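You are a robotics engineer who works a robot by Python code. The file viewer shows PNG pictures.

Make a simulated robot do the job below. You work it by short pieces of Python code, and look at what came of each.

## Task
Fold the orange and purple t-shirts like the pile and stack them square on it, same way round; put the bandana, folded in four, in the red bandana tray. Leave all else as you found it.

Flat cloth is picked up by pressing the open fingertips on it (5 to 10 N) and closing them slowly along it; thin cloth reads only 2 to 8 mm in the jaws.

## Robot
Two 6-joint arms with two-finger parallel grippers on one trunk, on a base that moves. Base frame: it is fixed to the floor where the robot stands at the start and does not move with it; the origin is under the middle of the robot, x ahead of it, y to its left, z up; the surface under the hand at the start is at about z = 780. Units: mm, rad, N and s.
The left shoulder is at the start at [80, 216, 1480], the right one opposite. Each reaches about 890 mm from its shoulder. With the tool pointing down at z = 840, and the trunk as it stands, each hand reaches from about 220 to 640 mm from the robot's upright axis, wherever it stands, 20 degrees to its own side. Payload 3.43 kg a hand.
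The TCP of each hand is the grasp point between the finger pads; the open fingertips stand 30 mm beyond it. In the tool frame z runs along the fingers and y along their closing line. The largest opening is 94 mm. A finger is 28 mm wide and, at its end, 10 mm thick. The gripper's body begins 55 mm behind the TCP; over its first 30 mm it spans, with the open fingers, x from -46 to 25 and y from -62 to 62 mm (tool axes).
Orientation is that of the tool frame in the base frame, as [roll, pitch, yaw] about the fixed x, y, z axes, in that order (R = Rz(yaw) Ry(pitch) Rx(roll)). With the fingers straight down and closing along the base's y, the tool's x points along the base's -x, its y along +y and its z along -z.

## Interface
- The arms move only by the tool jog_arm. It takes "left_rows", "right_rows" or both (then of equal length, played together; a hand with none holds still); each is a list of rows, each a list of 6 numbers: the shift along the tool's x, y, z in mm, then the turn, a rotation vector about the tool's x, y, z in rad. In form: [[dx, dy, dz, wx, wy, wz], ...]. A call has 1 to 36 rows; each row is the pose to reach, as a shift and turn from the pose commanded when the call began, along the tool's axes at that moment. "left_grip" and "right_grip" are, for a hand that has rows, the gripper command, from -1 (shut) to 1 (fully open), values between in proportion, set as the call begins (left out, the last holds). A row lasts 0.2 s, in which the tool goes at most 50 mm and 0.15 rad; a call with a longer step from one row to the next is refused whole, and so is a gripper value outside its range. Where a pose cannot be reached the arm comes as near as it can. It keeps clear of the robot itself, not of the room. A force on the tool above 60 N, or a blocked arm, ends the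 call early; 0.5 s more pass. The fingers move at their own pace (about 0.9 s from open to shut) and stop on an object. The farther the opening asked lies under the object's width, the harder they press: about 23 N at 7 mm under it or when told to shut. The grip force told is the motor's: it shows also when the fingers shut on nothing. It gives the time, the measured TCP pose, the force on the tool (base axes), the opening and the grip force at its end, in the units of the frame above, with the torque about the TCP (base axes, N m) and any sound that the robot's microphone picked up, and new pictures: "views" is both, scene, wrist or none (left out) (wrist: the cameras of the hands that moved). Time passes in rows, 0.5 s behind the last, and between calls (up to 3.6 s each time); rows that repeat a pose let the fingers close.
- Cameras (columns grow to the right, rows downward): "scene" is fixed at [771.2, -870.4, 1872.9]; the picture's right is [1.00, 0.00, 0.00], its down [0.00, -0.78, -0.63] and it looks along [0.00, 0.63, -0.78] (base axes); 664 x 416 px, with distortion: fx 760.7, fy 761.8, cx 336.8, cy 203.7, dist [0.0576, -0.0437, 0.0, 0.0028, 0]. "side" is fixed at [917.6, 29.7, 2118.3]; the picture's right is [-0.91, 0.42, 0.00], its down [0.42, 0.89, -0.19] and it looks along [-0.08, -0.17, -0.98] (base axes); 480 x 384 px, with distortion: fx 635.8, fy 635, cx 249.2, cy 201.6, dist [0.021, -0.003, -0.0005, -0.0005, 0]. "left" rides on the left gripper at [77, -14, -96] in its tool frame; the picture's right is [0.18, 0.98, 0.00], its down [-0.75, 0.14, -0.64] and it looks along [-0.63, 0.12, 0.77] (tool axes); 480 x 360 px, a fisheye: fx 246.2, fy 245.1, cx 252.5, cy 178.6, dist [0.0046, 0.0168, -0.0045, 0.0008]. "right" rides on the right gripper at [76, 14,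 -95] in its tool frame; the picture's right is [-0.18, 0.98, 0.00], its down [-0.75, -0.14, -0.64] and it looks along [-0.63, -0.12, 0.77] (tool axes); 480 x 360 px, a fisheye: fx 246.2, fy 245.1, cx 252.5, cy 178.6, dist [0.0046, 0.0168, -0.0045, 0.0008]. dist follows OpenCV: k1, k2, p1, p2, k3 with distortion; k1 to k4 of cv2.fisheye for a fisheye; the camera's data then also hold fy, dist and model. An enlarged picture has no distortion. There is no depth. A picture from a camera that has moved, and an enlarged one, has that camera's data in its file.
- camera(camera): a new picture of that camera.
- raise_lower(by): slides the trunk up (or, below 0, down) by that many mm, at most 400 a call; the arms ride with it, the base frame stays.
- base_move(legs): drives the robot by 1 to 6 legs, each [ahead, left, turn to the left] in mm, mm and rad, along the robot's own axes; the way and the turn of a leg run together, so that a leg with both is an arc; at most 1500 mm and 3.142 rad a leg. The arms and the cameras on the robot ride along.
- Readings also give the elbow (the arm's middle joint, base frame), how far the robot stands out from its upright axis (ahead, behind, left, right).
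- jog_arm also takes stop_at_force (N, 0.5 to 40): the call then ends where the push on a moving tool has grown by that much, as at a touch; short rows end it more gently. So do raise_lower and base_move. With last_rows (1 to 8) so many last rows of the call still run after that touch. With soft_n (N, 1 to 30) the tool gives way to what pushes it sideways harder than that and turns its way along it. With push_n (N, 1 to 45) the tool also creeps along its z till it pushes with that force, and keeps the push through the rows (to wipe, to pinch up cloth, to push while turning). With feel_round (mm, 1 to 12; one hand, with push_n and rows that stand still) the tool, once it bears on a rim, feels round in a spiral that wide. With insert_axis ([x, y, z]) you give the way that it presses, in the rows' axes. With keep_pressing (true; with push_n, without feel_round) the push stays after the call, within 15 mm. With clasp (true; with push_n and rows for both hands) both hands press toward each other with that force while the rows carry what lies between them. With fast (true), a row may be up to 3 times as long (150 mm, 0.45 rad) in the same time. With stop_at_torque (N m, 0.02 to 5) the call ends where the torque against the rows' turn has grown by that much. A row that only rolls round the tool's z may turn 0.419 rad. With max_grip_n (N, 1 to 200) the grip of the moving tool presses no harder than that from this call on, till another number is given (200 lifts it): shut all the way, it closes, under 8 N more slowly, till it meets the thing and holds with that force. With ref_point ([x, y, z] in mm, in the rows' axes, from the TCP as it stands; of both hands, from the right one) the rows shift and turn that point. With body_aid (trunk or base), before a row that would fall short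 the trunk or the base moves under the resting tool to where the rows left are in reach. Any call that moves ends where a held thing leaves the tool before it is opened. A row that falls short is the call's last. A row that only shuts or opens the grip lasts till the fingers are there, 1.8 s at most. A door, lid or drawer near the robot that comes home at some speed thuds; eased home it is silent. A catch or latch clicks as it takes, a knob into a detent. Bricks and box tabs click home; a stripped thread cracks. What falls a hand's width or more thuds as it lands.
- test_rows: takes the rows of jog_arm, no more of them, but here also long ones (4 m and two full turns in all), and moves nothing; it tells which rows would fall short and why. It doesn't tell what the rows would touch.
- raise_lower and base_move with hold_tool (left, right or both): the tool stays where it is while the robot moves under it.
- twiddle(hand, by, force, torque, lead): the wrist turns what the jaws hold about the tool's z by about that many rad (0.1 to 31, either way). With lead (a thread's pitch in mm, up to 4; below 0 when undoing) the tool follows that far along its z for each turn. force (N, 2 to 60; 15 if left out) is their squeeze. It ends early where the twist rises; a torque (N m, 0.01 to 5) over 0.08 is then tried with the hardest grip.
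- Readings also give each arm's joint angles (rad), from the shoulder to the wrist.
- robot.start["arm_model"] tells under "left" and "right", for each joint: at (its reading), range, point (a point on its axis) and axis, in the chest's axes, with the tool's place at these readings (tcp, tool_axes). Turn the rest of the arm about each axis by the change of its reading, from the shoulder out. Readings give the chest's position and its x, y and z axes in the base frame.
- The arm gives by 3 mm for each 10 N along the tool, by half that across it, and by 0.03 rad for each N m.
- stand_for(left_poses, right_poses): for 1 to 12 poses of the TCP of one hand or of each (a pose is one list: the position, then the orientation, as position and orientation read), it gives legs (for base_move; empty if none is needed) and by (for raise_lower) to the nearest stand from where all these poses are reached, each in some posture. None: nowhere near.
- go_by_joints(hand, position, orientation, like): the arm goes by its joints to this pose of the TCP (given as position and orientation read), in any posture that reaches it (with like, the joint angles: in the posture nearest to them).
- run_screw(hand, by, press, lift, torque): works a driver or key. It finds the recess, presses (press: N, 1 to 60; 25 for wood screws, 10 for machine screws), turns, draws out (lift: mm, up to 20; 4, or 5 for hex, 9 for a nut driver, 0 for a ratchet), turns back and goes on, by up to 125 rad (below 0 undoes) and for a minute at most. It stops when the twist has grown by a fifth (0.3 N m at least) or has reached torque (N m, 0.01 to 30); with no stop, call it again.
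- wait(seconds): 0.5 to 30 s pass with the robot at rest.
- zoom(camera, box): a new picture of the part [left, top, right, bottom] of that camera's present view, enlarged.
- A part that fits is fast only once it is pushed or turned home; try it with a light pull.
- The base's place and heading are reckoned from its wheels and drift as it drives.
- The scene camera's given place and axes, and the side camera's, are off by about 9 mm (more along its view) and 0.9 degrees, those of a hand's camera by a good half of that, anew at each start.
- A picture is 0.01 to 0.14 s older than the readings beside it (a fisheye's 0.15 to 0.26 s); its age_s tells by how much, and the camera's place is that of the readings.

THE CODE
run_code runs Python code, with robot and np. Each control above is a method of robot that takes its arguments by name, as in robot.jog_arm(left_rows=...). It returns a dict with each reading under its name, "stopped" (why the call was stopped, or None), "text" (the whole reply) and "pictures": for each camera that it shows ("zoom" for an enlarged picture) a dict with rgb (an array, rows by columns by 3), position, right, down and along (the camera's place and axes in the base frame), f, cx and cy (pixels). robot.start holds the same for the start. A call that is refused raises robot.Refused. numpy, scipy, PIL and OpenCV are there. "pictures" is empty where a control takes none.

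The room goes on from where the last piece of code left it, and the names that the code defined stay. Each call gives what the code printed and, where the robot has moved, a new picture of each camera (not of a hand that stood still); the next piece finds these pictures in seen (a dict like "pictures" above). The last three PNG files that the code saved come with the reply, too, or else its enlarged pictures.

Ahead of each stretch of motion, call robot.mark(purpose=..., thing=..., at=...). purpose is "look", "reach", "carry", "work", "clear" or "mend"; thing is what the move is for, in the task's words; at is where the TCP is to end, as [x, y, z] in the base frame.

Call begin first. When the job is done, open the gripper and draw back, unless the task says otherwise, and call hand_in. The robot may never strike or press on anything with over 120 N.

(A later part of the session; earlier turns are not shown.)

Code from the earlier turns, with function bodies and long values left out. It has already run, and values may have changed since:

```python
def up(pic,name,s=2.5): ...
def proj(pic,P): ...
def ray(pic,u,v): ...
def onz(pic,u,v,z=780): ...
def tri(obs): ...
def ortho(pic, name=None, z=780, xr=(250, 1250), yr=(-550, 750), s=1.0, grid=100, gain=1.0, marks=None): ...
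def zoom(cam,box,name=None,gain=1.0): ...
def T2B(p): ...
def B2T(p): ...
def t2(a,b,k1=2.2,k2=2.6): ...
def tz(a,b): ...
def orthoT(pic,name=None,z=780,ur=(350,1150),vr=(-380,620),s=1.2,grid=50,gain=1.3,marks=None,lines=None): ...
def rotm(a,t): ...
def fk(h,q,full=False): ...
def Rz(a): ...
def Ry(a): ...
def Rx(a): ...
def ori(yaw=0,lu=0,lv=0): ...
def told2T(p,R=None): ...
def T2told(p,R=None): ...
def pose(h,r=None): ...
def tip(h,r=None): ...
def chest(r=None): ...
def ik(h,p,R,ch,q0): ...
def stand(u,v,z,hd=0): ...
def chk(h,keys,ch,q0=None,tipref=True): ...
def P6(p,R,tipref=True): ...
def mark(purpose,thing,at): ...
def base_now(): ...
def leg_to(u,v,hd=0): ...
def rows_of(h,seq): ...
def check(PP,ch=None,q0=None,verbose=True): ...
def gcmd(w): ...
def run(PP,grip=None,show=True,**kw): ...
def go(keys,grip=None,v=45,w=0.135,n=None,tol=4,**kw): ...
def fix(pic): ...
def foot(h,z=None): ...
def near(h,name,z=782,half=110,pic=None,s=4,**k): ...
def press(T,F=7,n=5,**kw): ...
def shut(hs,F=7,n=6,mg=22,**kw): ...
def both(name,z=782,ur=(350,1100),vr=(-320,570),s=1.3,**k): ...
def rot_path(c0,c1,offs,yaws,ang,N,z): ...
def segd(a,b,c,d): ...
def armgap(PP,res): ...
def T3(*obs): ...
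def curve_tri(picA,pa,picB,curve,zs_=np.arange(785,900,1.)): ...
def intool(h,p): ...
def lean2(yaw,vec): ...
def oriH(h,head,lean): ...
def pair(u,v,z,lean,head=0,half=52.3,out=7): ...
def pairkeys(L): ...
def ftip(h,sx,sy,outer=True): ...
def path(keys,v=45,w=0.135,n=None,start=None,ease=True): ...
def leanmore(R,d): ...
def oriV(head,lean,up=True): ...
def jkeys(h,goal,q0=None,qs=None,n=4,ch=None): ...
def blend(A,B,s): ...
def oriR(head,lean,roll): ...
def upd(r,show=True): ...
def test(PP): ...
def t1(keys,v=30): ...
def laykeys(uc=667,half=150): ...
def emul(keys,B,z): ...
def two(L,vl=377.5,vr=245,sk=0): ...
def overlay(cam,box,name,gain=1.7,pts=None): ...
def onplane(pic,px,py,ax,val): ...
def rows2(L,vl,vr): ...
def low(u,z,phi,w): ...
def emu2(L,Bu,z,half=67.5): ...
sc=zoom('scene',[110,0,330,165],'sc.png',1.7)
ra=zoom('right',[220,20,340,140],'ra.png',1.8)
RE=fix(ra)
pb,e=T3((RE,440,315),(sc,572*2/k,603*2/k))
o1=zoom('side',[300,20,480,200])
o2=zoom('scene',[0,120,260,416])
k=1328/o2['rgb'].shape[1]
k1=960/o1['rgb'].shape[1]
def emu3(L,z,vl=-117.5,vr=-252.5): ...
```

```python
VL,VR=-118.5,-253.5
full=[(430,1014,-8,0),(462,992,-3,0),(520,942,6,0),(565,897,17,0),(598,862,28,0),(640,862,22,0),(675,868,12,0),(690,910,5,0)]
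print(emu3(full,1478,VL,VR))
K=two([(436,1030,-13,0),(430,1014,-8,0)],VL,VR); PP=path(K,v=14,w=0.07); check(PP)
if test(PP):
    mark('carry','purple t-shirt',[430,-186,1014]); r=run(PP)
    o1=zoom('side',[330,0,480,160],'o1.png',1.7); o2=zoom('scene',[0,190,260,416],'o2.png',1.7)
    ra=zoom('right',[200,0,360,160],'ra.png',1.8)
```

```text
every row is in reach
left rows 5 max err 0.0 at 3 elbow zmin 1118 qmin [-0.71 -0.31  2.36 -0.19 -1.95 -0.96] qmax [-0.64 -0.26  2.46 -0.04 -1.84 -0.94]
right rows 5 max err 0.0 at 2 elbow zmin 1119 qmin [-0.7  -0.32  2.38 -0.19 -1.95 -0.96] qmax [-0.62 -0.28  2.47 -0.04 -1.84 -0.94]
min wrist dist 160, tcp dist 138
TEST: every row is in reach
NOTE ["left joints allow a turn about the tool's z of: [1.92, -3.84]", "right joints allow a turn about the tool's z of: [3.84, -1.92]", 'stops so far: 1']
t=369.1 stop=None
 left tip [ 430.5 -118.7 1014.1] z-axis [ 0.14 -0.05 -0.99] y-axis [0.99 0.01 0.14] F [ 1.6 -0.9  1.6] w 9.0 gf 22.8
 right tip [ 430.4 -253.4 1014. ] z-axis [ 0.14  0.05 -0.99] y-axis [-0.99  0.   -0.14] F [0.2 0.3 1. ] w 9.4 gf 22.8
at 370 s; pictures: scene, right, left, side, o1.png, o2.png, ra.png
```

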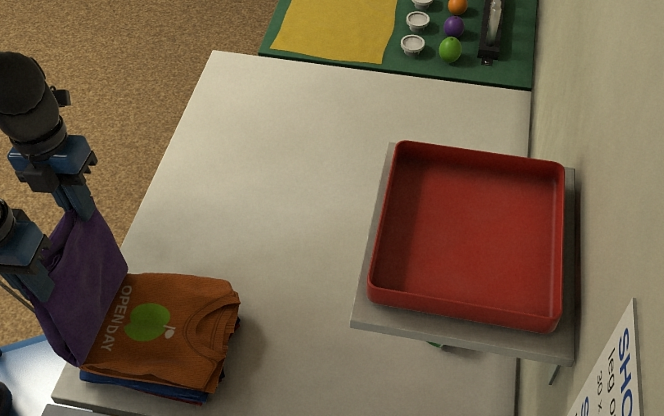

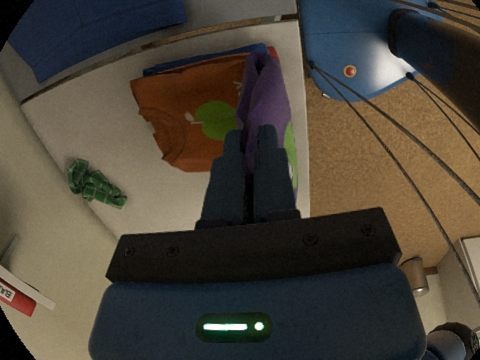

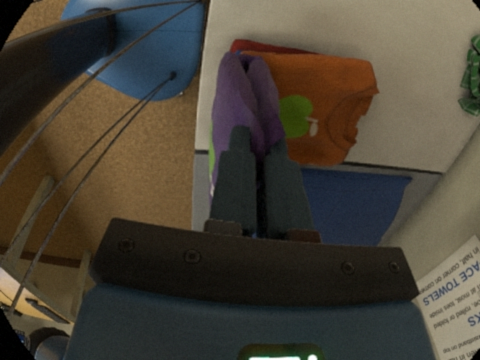

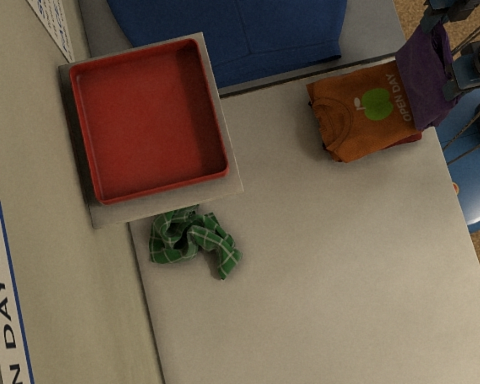

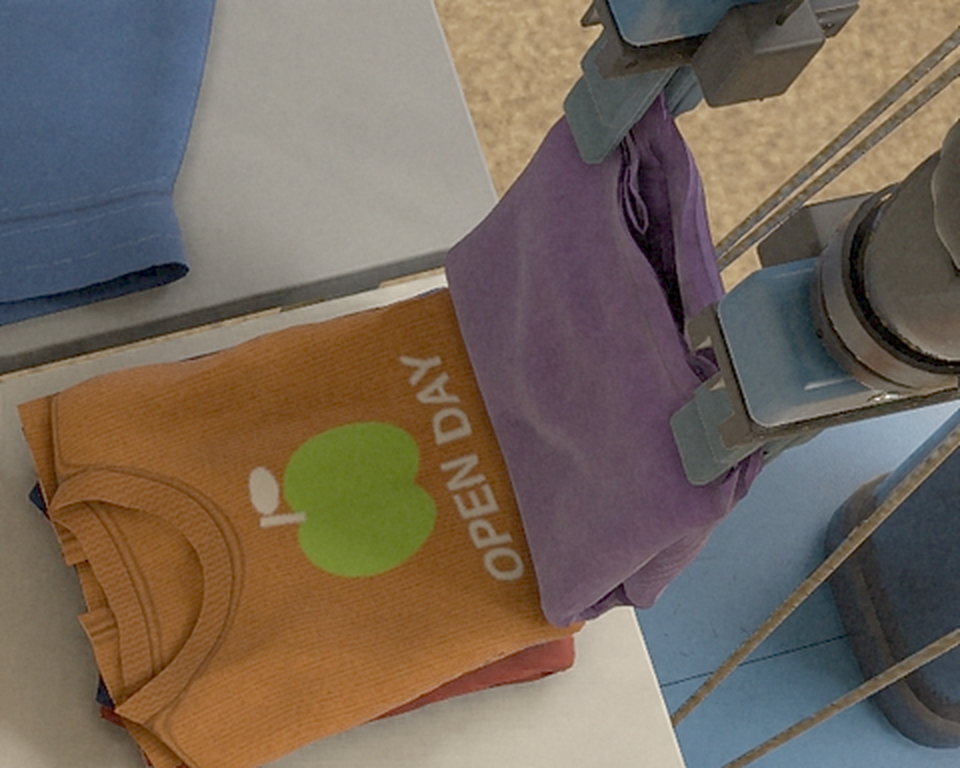

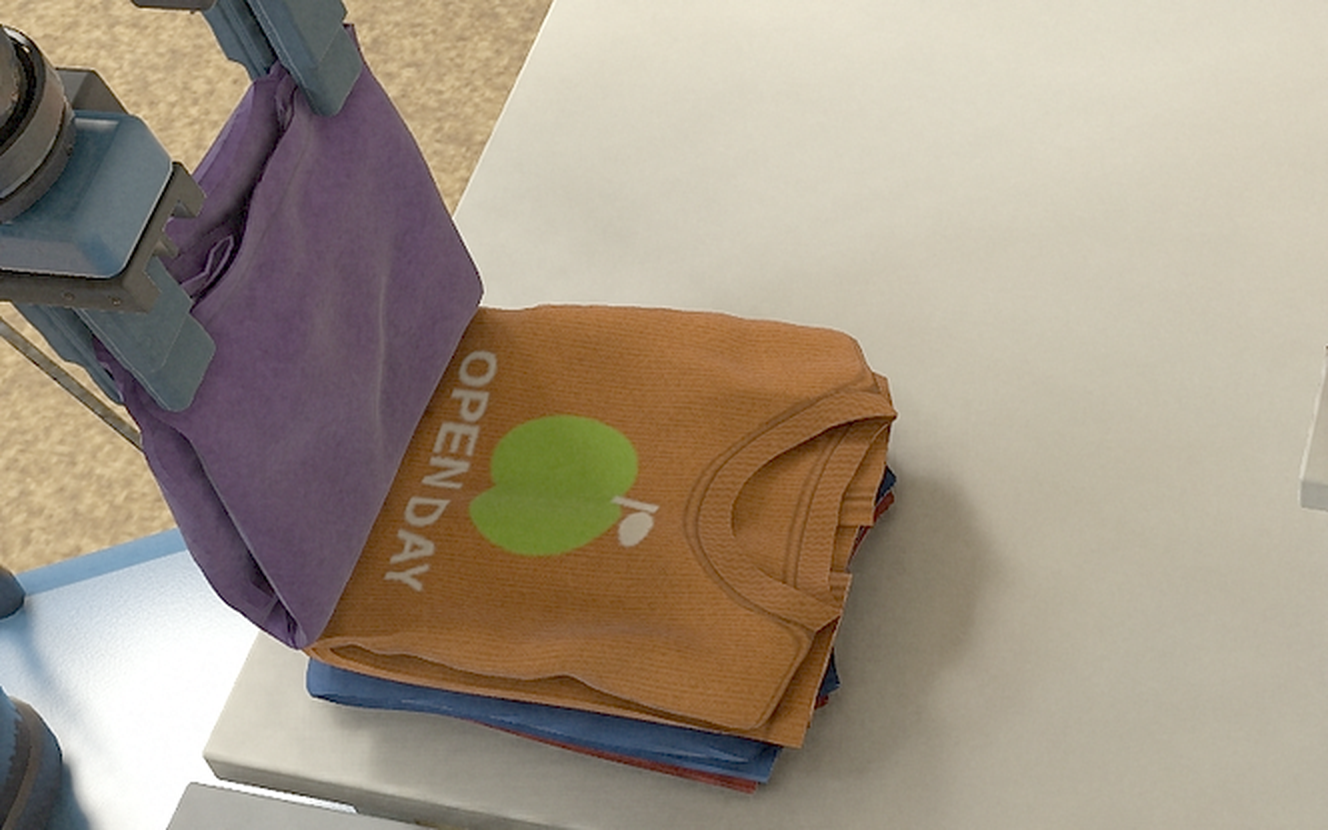

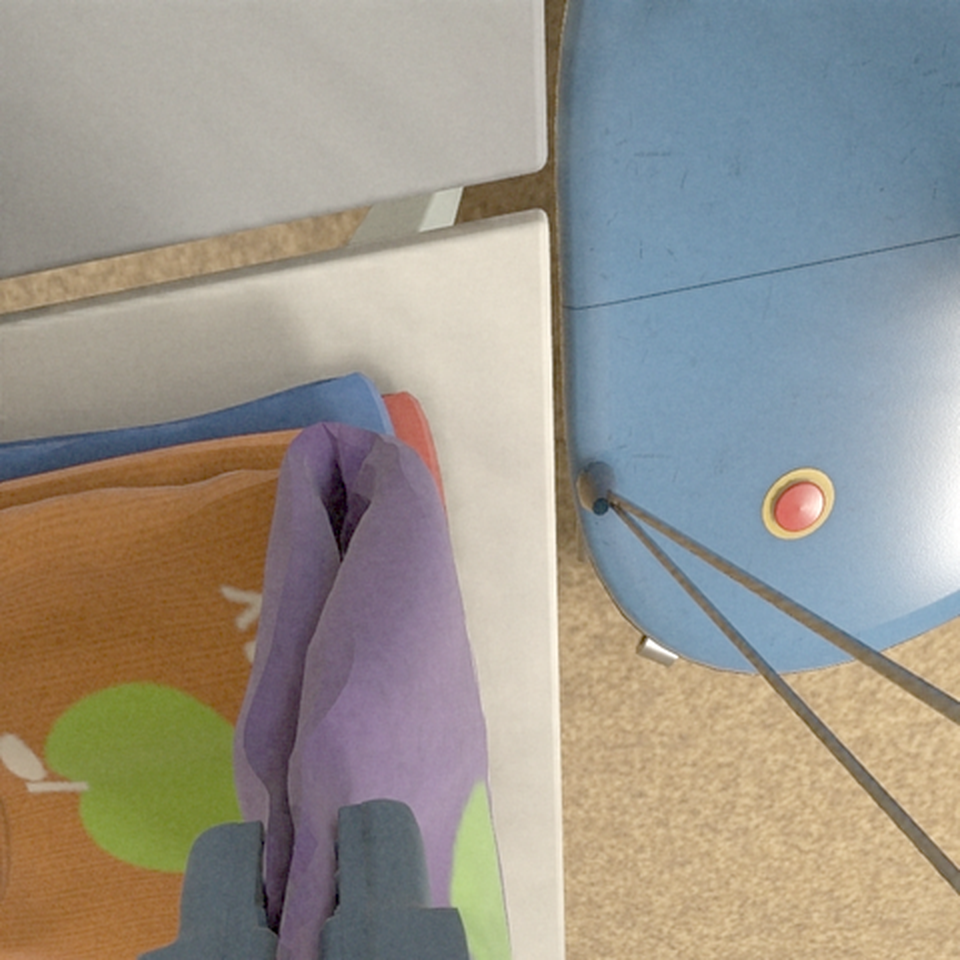

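```python
RF=fix(ra)
print('R bottom side/scene',T3((o1,447,262),(o2,312,640)),'R cam/scene',T3((RF,330,425),(o2,303,648)), T3((RF,385,437),(o2,268,622)))
print('L bottom',T3((o1,553,622),(o2,482,295)))
print('blue corner',T3((RF,358,372),(o2,308,695)))
print('orange near R corner',B2T(onz(o2,308/2,655/2,830)).round(),' L corner',B2T(onz(o1,582/2,628/2,830)).round(), 'red L',B2T(onz(o1,574/2,665/2,788)).round())
print('or text D', T3((o1,450,425),(o2,440,505)))
```

```text
R bottom side/scene (array([ 454., -272.,  858.]), array([0.5, 0.5])) R cam/scene (array([ 444., -267.,  841.]), array([1.6, 1.6])) (array([ 430., -265.,  852.]), array([0.7, 0.7]))
L bottom (array([ 461., -103.,  858.]), array([1.2, 1.2]))
blue corner (array([ 439., -272.,  808.]), array([2.7, 2.7]))
orange near R corner [ 442. -267.  830.]  L corner [ 439. -104.  830.] red L [433. -98. 788.]
or text D (array([ 476., -201.,  851.]), array([2.4, 2.4]))
at 370 s; pictures: none, as the robot has not moved
```

```python
K=two([(436,1004,-7,0),(475,990,-2,0),(525,953,6,0),(569,905,17,0),(597,864,28,0)],VL,VR); PP=path(K,v=[10,20,24,22,16],w=0.09); check(PP)
if test(PP):
    mark('carry','purple t-shirt',[597,-186,864]); r=run(PP)
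    o1=zoom('side',[290,20,450,180],'o1.png',1.7); o2=zoom('scene',[40,220,300,416],'o2.png',1.7)
    ra=zoom('right',[150,40,420,260],'ra.png',1.8)
```

```text
left rows 14 max err 0.0 at 2 elbow zmin 1114 qmin [-0.63 -0.26  0.77 -0.04 -1.99 -1.31] qmax [-0.28  0.55  2.35  0.18 -1.77 -0.97]
right rows 14 max err 0.0 at 2 elbow zmin 1114 qmin [-0.61 -0.28  0.82 -0.04 -1.99 -1.3 ] qmax [-0.25  0.52  2.36  0.18 -1.8  -0.96]
min wrist dist 159, tcp dist 138
TEST: every row is in reach
NOTE ["left joints allow a turn about the tool's z of: [1.571, -4.189]", "right joints allow a turn about the tool's z of: [4.189, -1.571]", 'stops so far: 1']
t=373.0 stop=None
 left tip [ 596.  -118.7  863.7] z-axis [-0.46 -0.05 -0.88] y-axis [ 0.89 -0.01 -0.46] F [-0.2  1.1  1.4] w 8.6 gf 23.2
 right tip [ 596.3 -254.1  864.7] z-axis [-0.46  0.05 -0.88] y-axis [-0.89 -0.01  0.46] F [ 1.9  0.3 -1.3] w 9.0 gf 22.3
at 374 s; pictures: scene, right, left, side, o1.png, o2.png, ra.png
```

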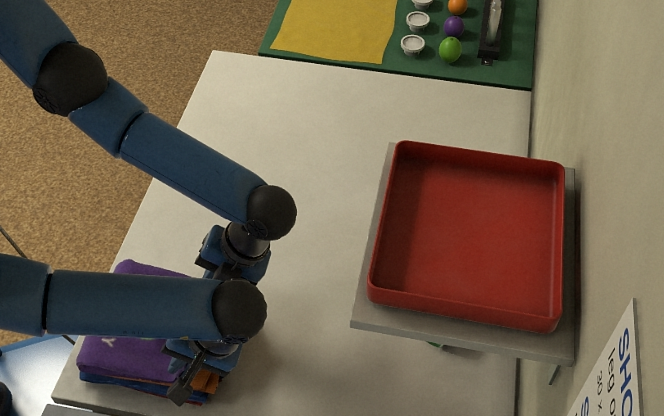

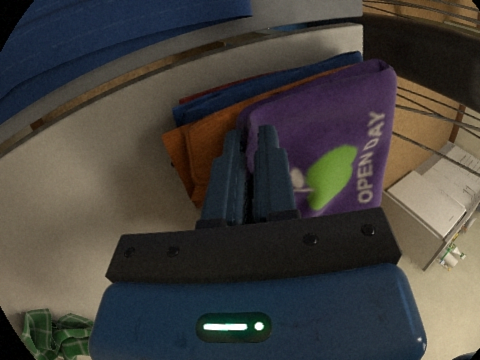

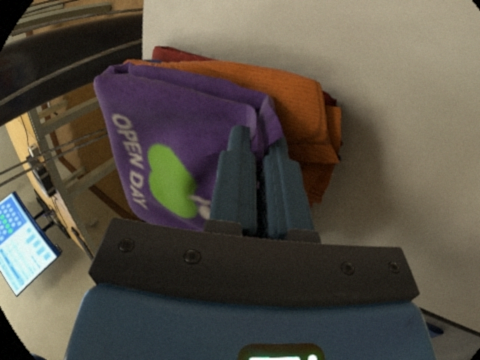

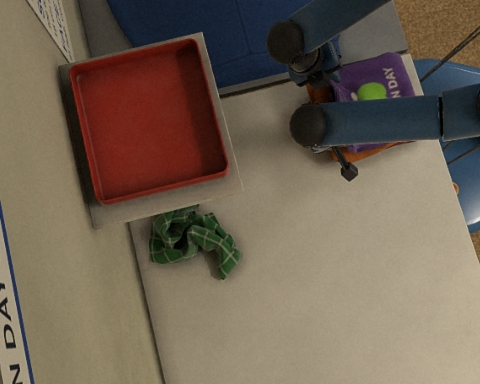

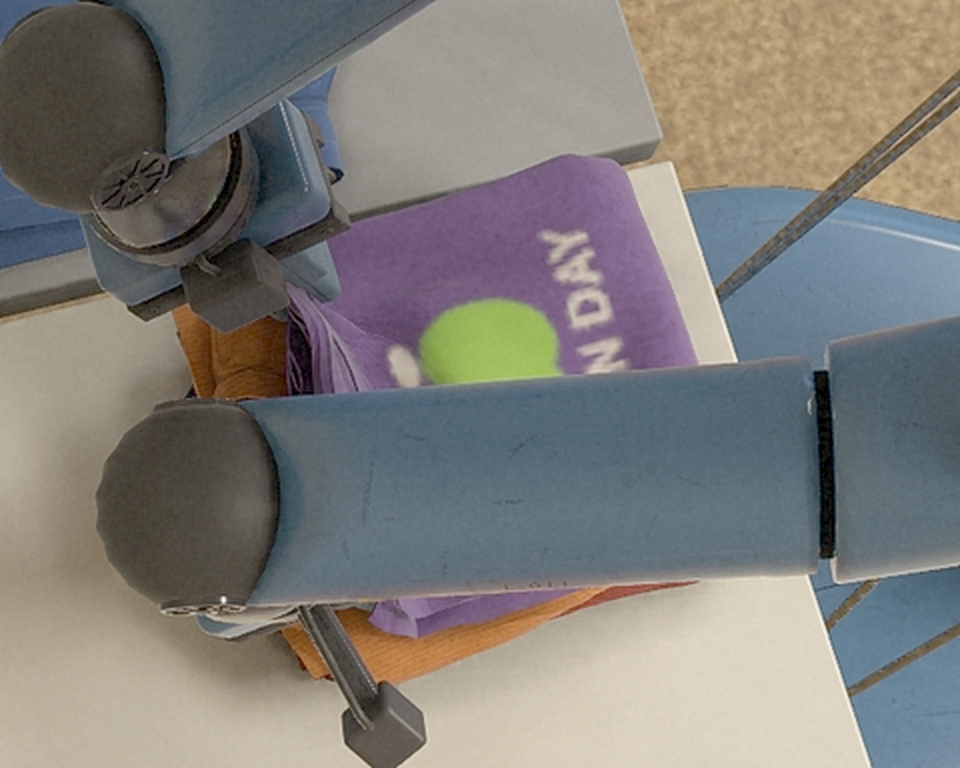

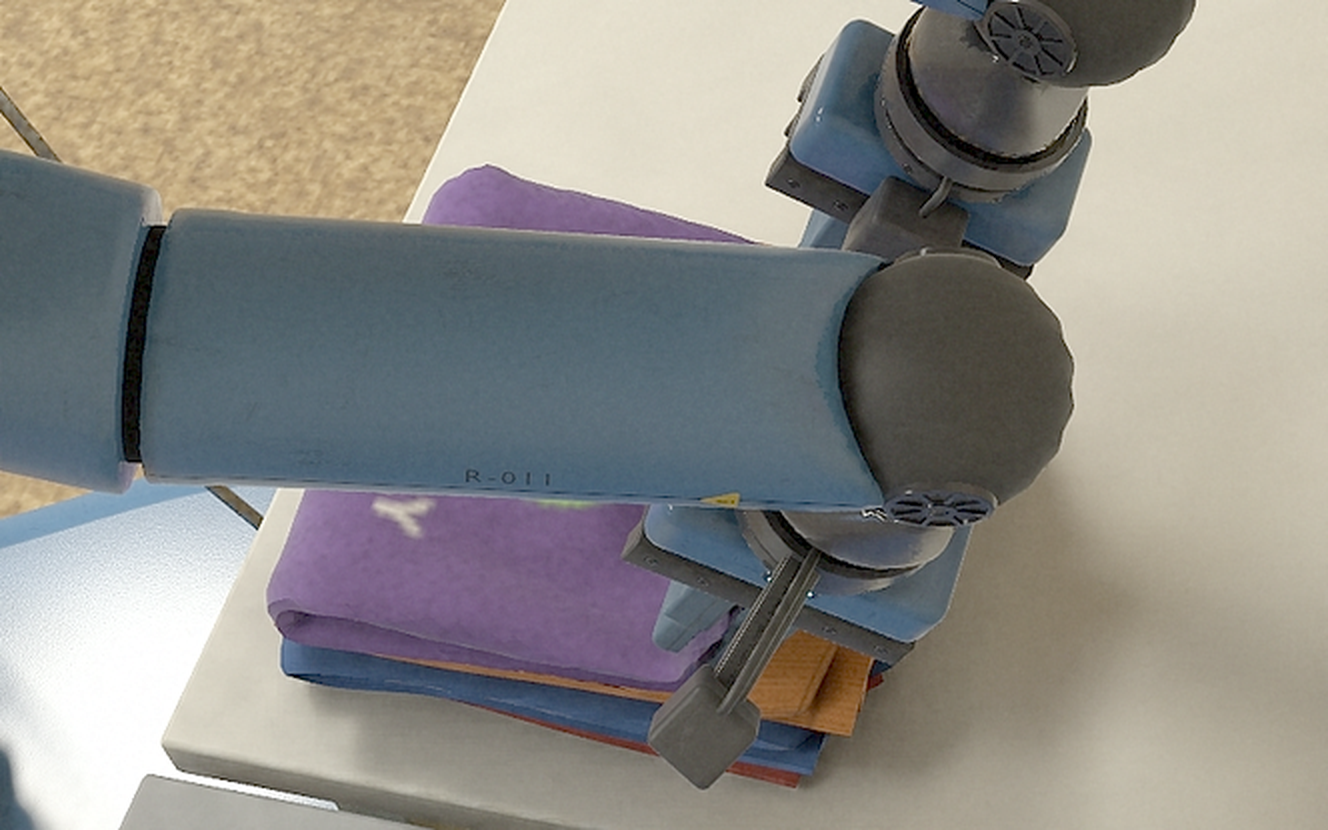

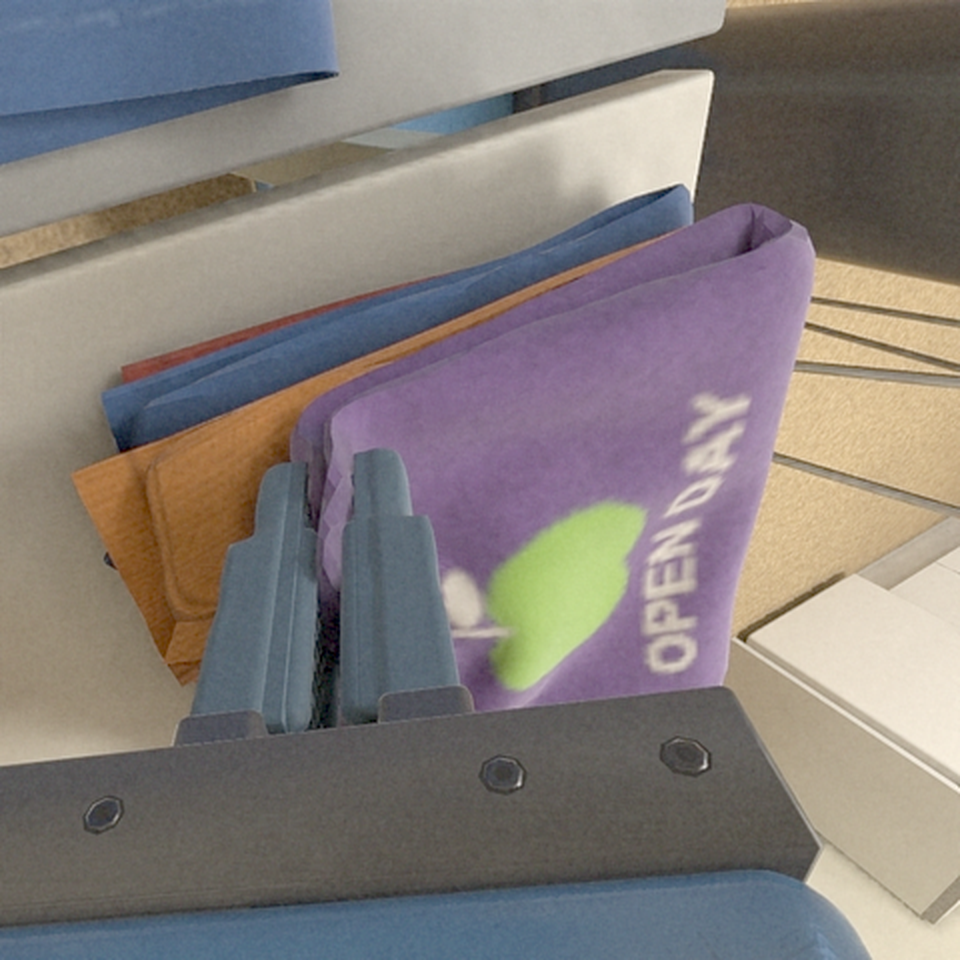

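```python
RG=fix(ra)
print('near R',T3((o1,622,168),(o2,268,600)),T3((RG,808,240),(o2,268,600)))
print('near L',B2T(onz(o2,487/2,165/2,865)).round())
print('blue',T3((RG,685,187),(o2,282,668)))
print('Y',T3((o1,548,238),(o2,415,530)))
la=zoom('left',[80,30,380,260],'la.png',1.8)
full=[(600,863,28,0),(640,862,22,0),(672,866,13,0),(688,905,4,0)]
print(emu3(full,chest()[0][2],VL,VR),chest()[0])
```

```text
near R (array([ 446., -270.,  858.]), array([0.2, 0.2])) (array([ 444., -265.,  856.]), array([3.4, 3.4]))
near L [460. -86. 865.]
blue (array([ 437., -270.,  808.]), array([2.2, 2.2]))
Y (array([ 492., -242.,  872.]), array([0., 0.]))
every row is in reach [ 130.08595091 -185.85048662 1477.6       ]
at 374 s; pictures: scene, side, la.png
```

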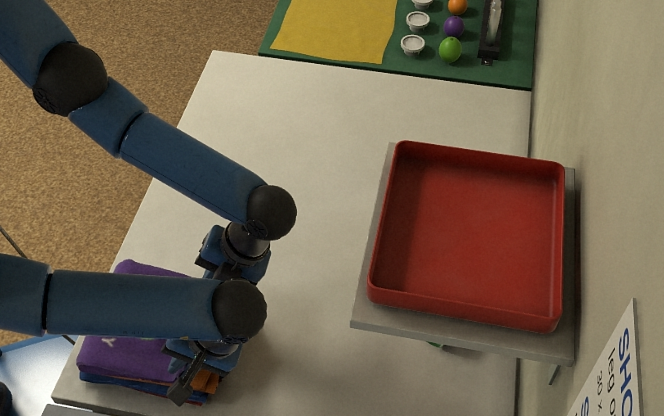

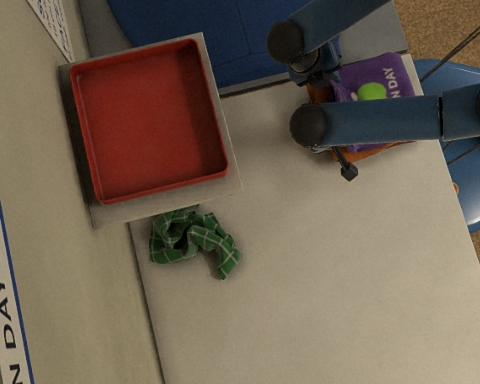

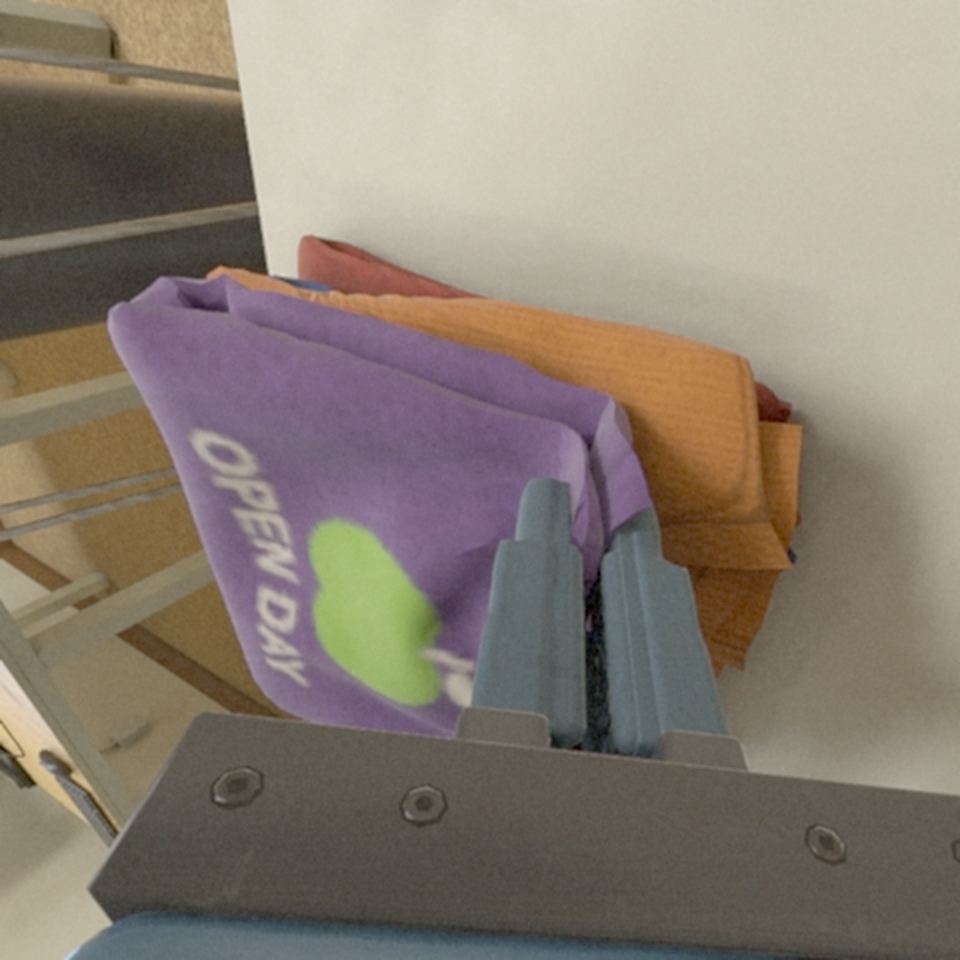

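```python
K=two([(604,865,28,0),(640,866,22,0),(676,868,12,0),(690,915,3,0)],VL,VR); PP=path(K,v=[3,14,16,25],w=0.09); check(PP)
if test(PP):
    mark('clear','purple t-shirt',[690,-186,915]); r=run(PP,grip={'left':34,'right':34})
    o1=zoom('side',[290,20,450,180],'o1.png',1.7)
    ra=zoom('right',[210,30,480,260],'ra.png',1.8); la=zoom('left',[20,30,300,260],'la.png',1.8)
```

```text
left rows 11 max err 0.0 at 10 elbow zmin 1170 qmin [-0.28  0.46  0.65  0.06 -1.77 -1.33] qmax [-0.27  0.63  1.16  0.18 -1.57 -1.3 ]
right rows 11 max err 0.0 at 10 elbow zmin 1166 qmin [-0.25  0.44  0.72  0.06 -1.79 -1.33] qmax [-0.24  0.6   1.19  0.18 -1.59 -1.3 ]
min wrist dist 159, tcp dist 138
TEST: every row is in reach
NOTE ["left joints allow a turn about the tool's z of: [1.571, -4.189]", "right joints allow a turn about the tool's z of: [4.189, -1.571]", 'stops so far: 1']
t=376.8 stop=None
 left tip [ 690.5 -119.   914.2] z-axis [-0.06 -0.04 -1.  ] y-axis [ 1.   -0.   -0.06] F [ 0.5 -0.1  1.6] w 33.8 gf 0.1
 right tip [ 690.9 -253.6  913.9] z-axis [-0.05  0.05 -1.  ] y-axis [-1.    0.    0.05] F [ 0.7 -0.9  1.1] w 33.8 gf 0.0
at 377 s; pictures: scene, right, left, side, o1.png, ra.png, la.png
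```

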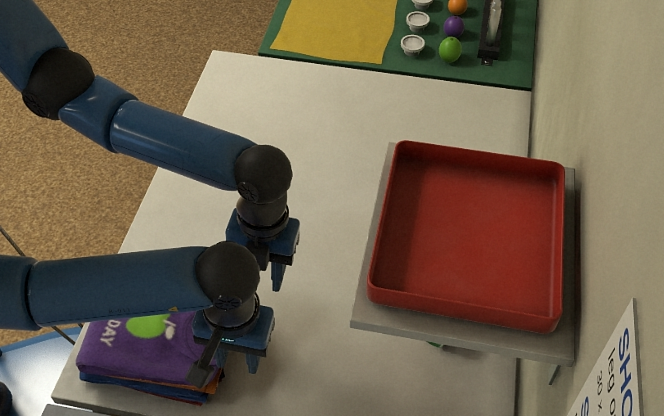

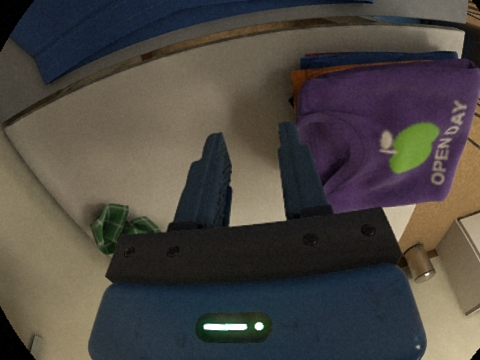

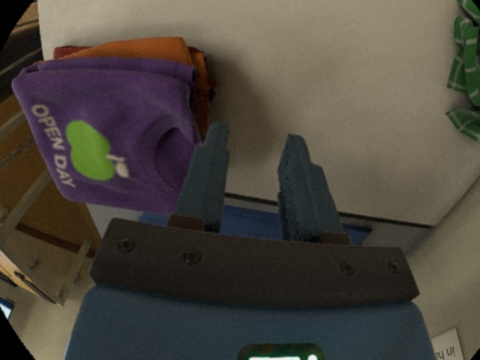

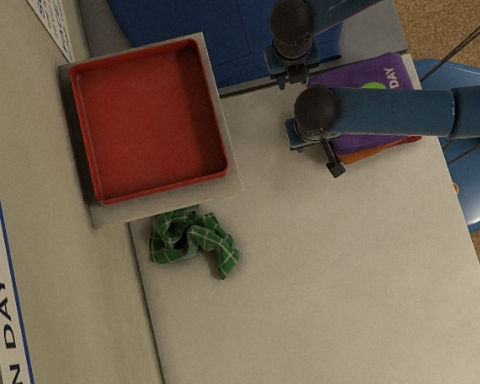

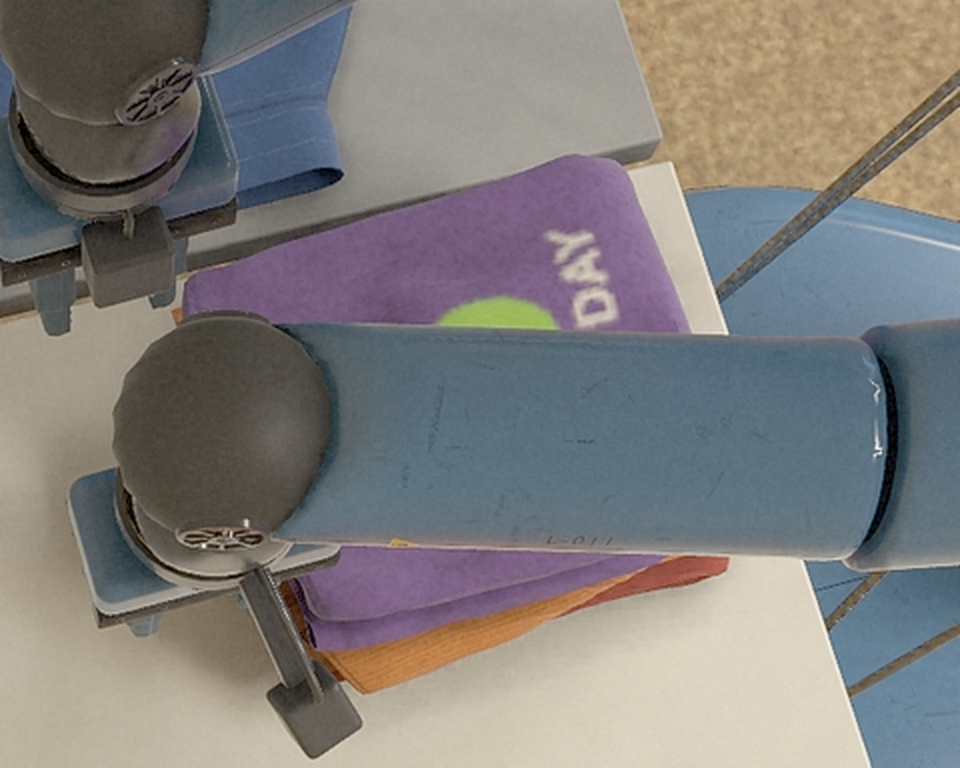

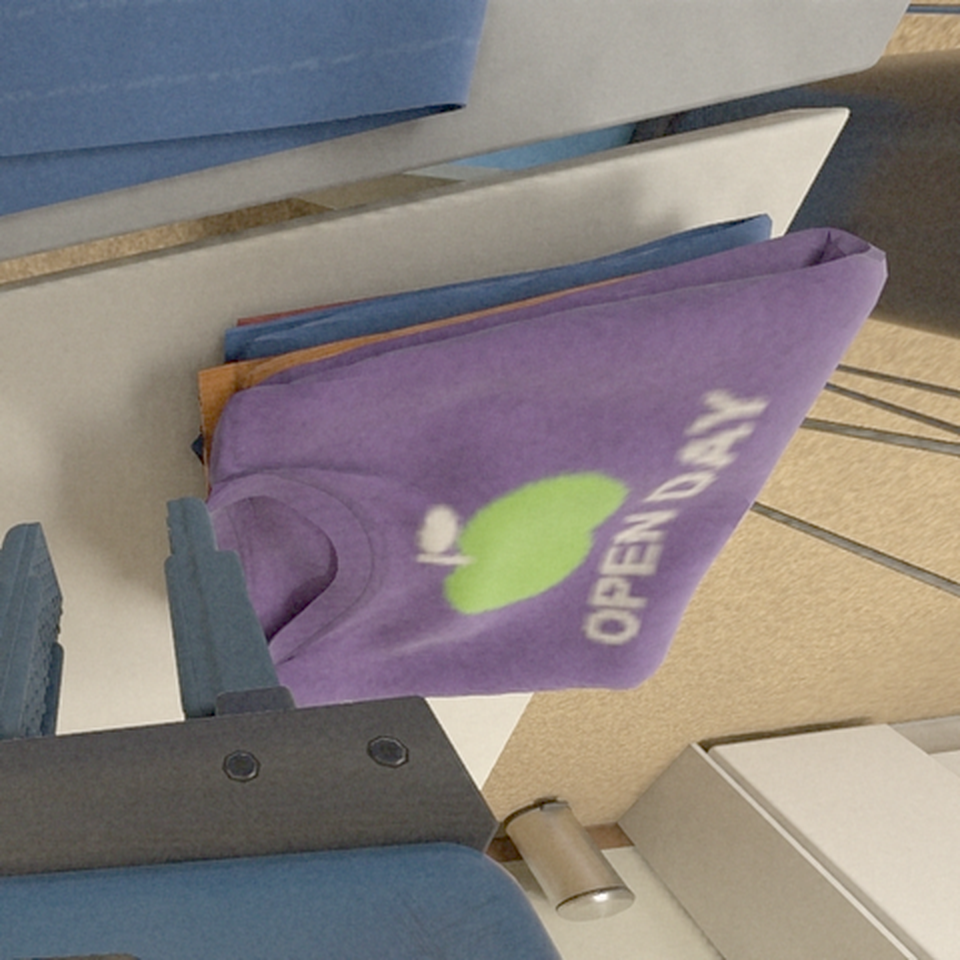

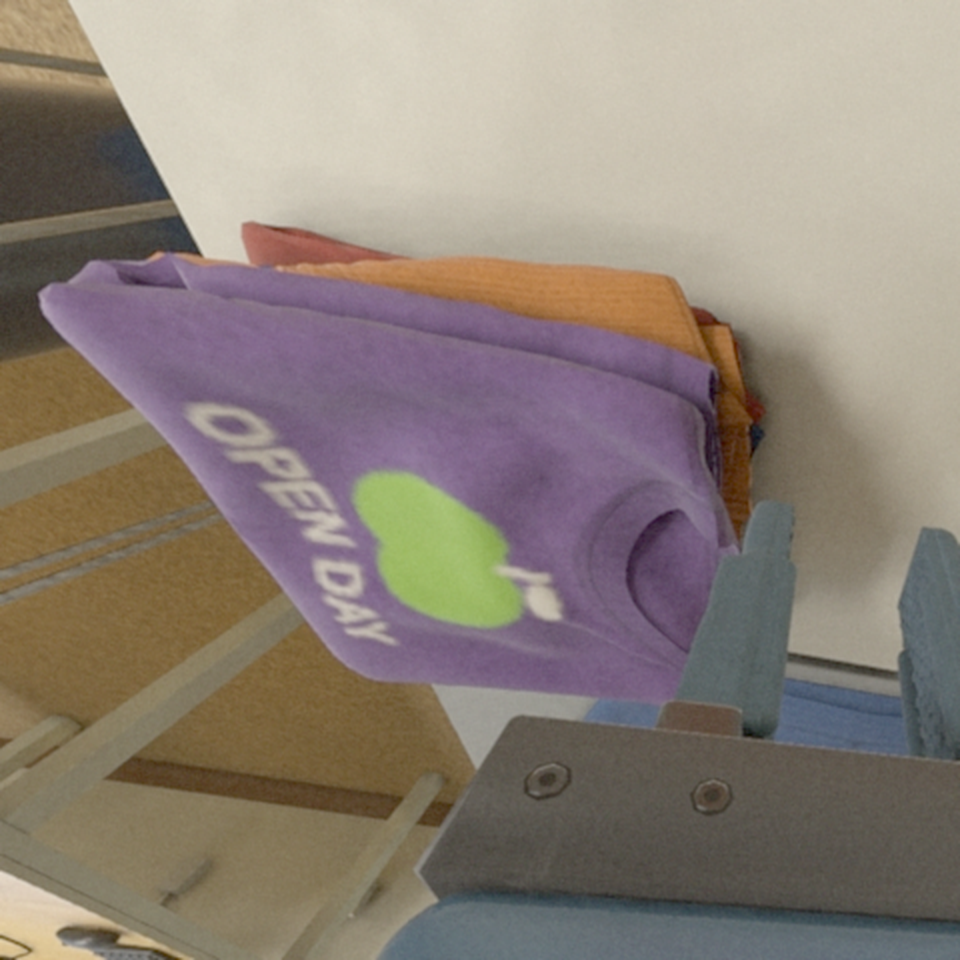

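```python
s1=zoom('side',[140,198,252,288],'s1.png',1.8)
ra=zoom('right',[80,185,180,265],'ra.png',2.0); la=zoom('left',[400,0,480,160],'la.png',2.0)
```

```text
at 377 s; pictures: s1.png, ra.png, la.png
```

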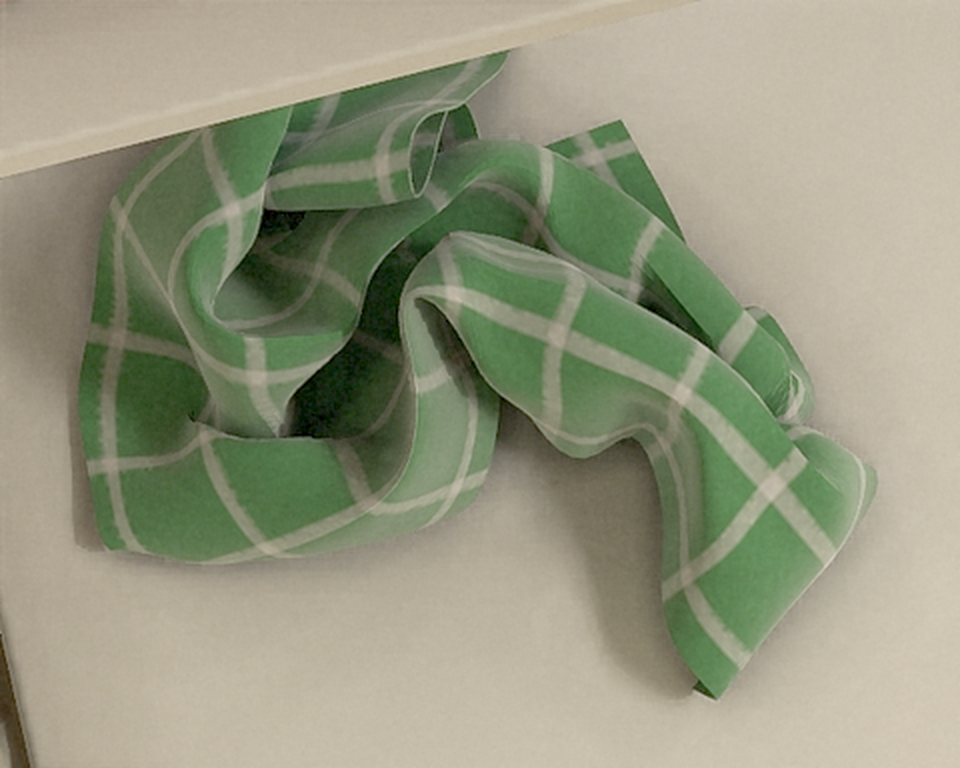

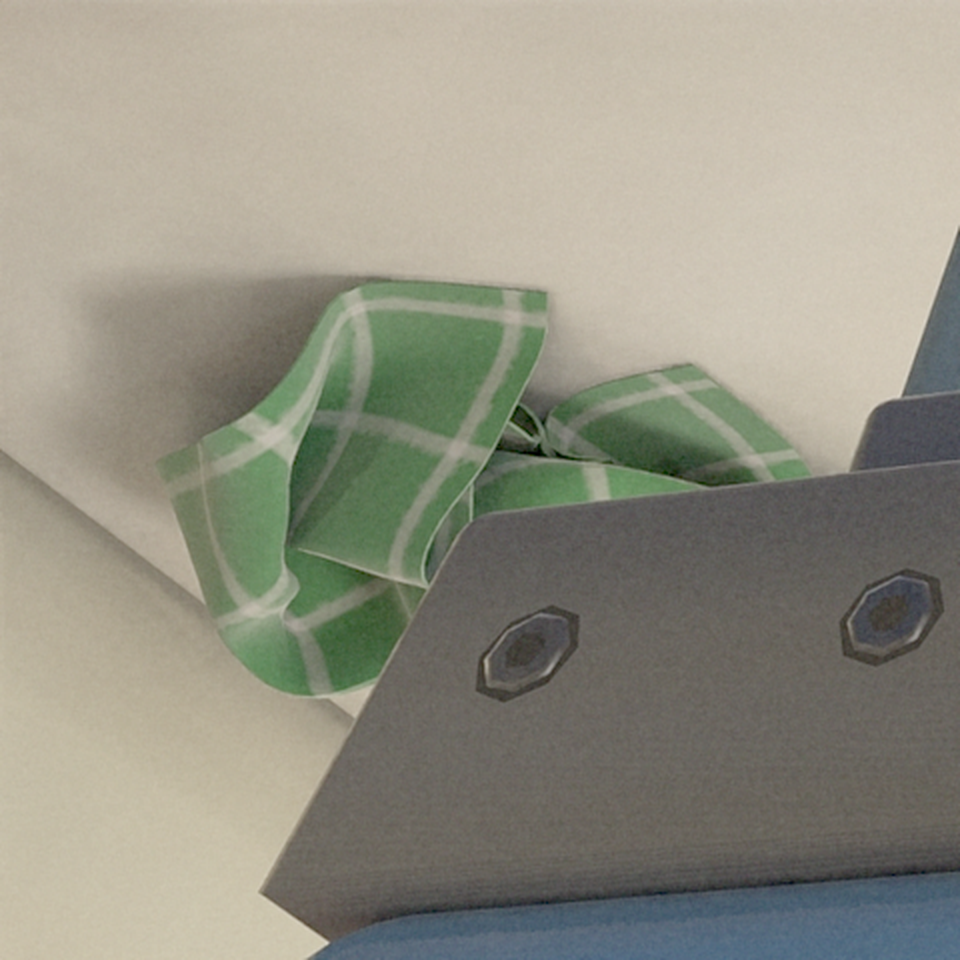

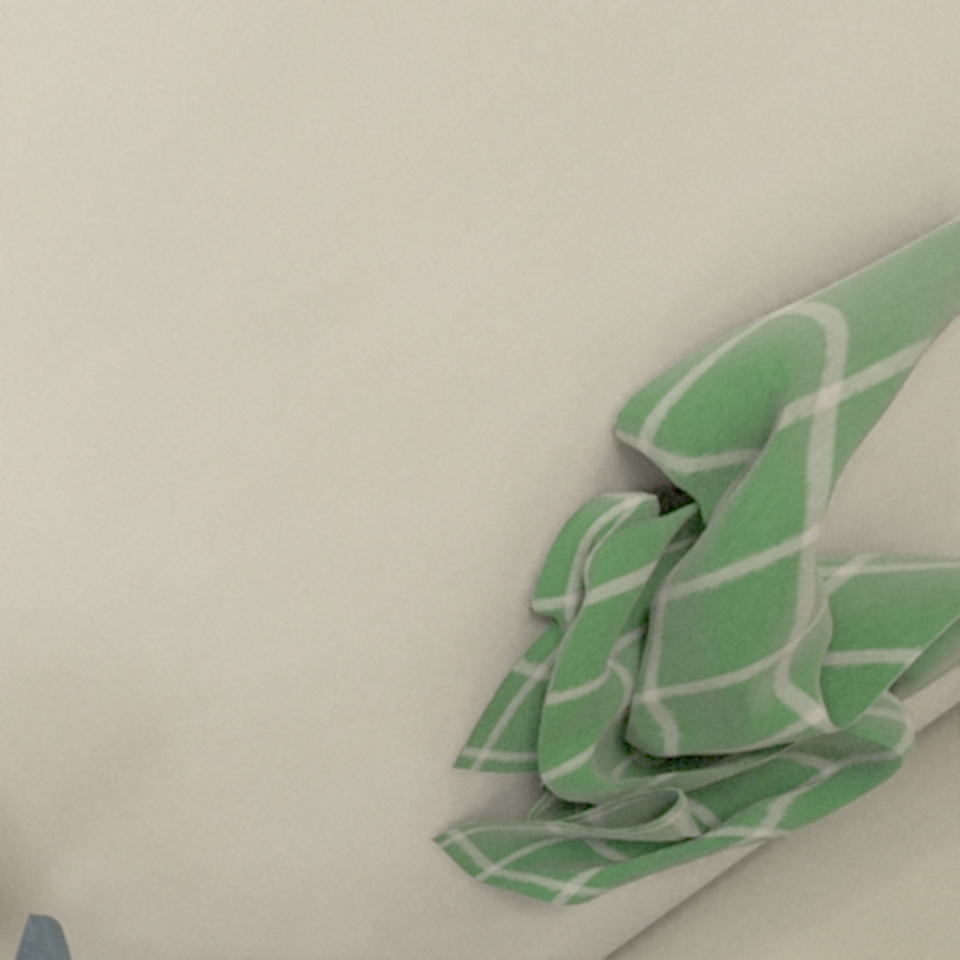

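```python
RH=fix(ra); LH=fix(la)
print('A',T3((s1,622,121),(RH,693,363),(LH,454,767)), B2T(onz(s1,311,60.5,781)).round())
print('B',T3((RH,547,292),(LH,433,840)), B2T(onz(RH,547/2,292/2,781)).round(), B2T(onz(LH,433/2,840/2,781)).round())
print('C?',[B2T(onz(RH,158/2,460/2,z)).round() for z in (781,800,820)])
print('D?',[B2T(onz(s1,717/2,698/2,z)).round() for z in (781,800,820)],'E?',B2T(onz(s1,105/2,550/2,781)).round())
print('loop',T3((s1,415,195),(RH,428,585)))
print('grid',B2T(onz(RH,668/2,388/2,781)).round(),B2T(onz(RH,755/2,460/2,781)).round())
sc=zoom('scene',[410,325,480,370],'sc.png',2.0)
orthoT(s1,'o1.png',z=790,ur=(840,1100),vr=(-140,120),s=3.5,grid=20,gain=1.8)
orthoT(RH,'o2.png',z=785,ur=(840,1100),vr=(-160,100),s=3.5,grid=20,gain=2)
```

```text
A (array([909., -59., 779.]), array([2.4, 5.7, 4.6])) [912. -58. 781.]
B (array([922., -93., 785.]), array([4.9, 4.9])) [919. -93. 781.] [933. -95. 781.]
C? [array([1038.,  -61.,  781.]), array([1012.,  -81.,  800.]), array([ 984., -103.,  820.])]
D? [array([924.,  88., 781.]), array([924.,  89., 800.]), array([924.,  91., 820.])] E? [1061.   14.  781.]
loop (array([963., -45., 818.]), array([1., 1.]))
grid [911. -55. 781.] [905. -24. 781.]
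at 377 s; pictures: sc.png, o1.png, o2.png
```

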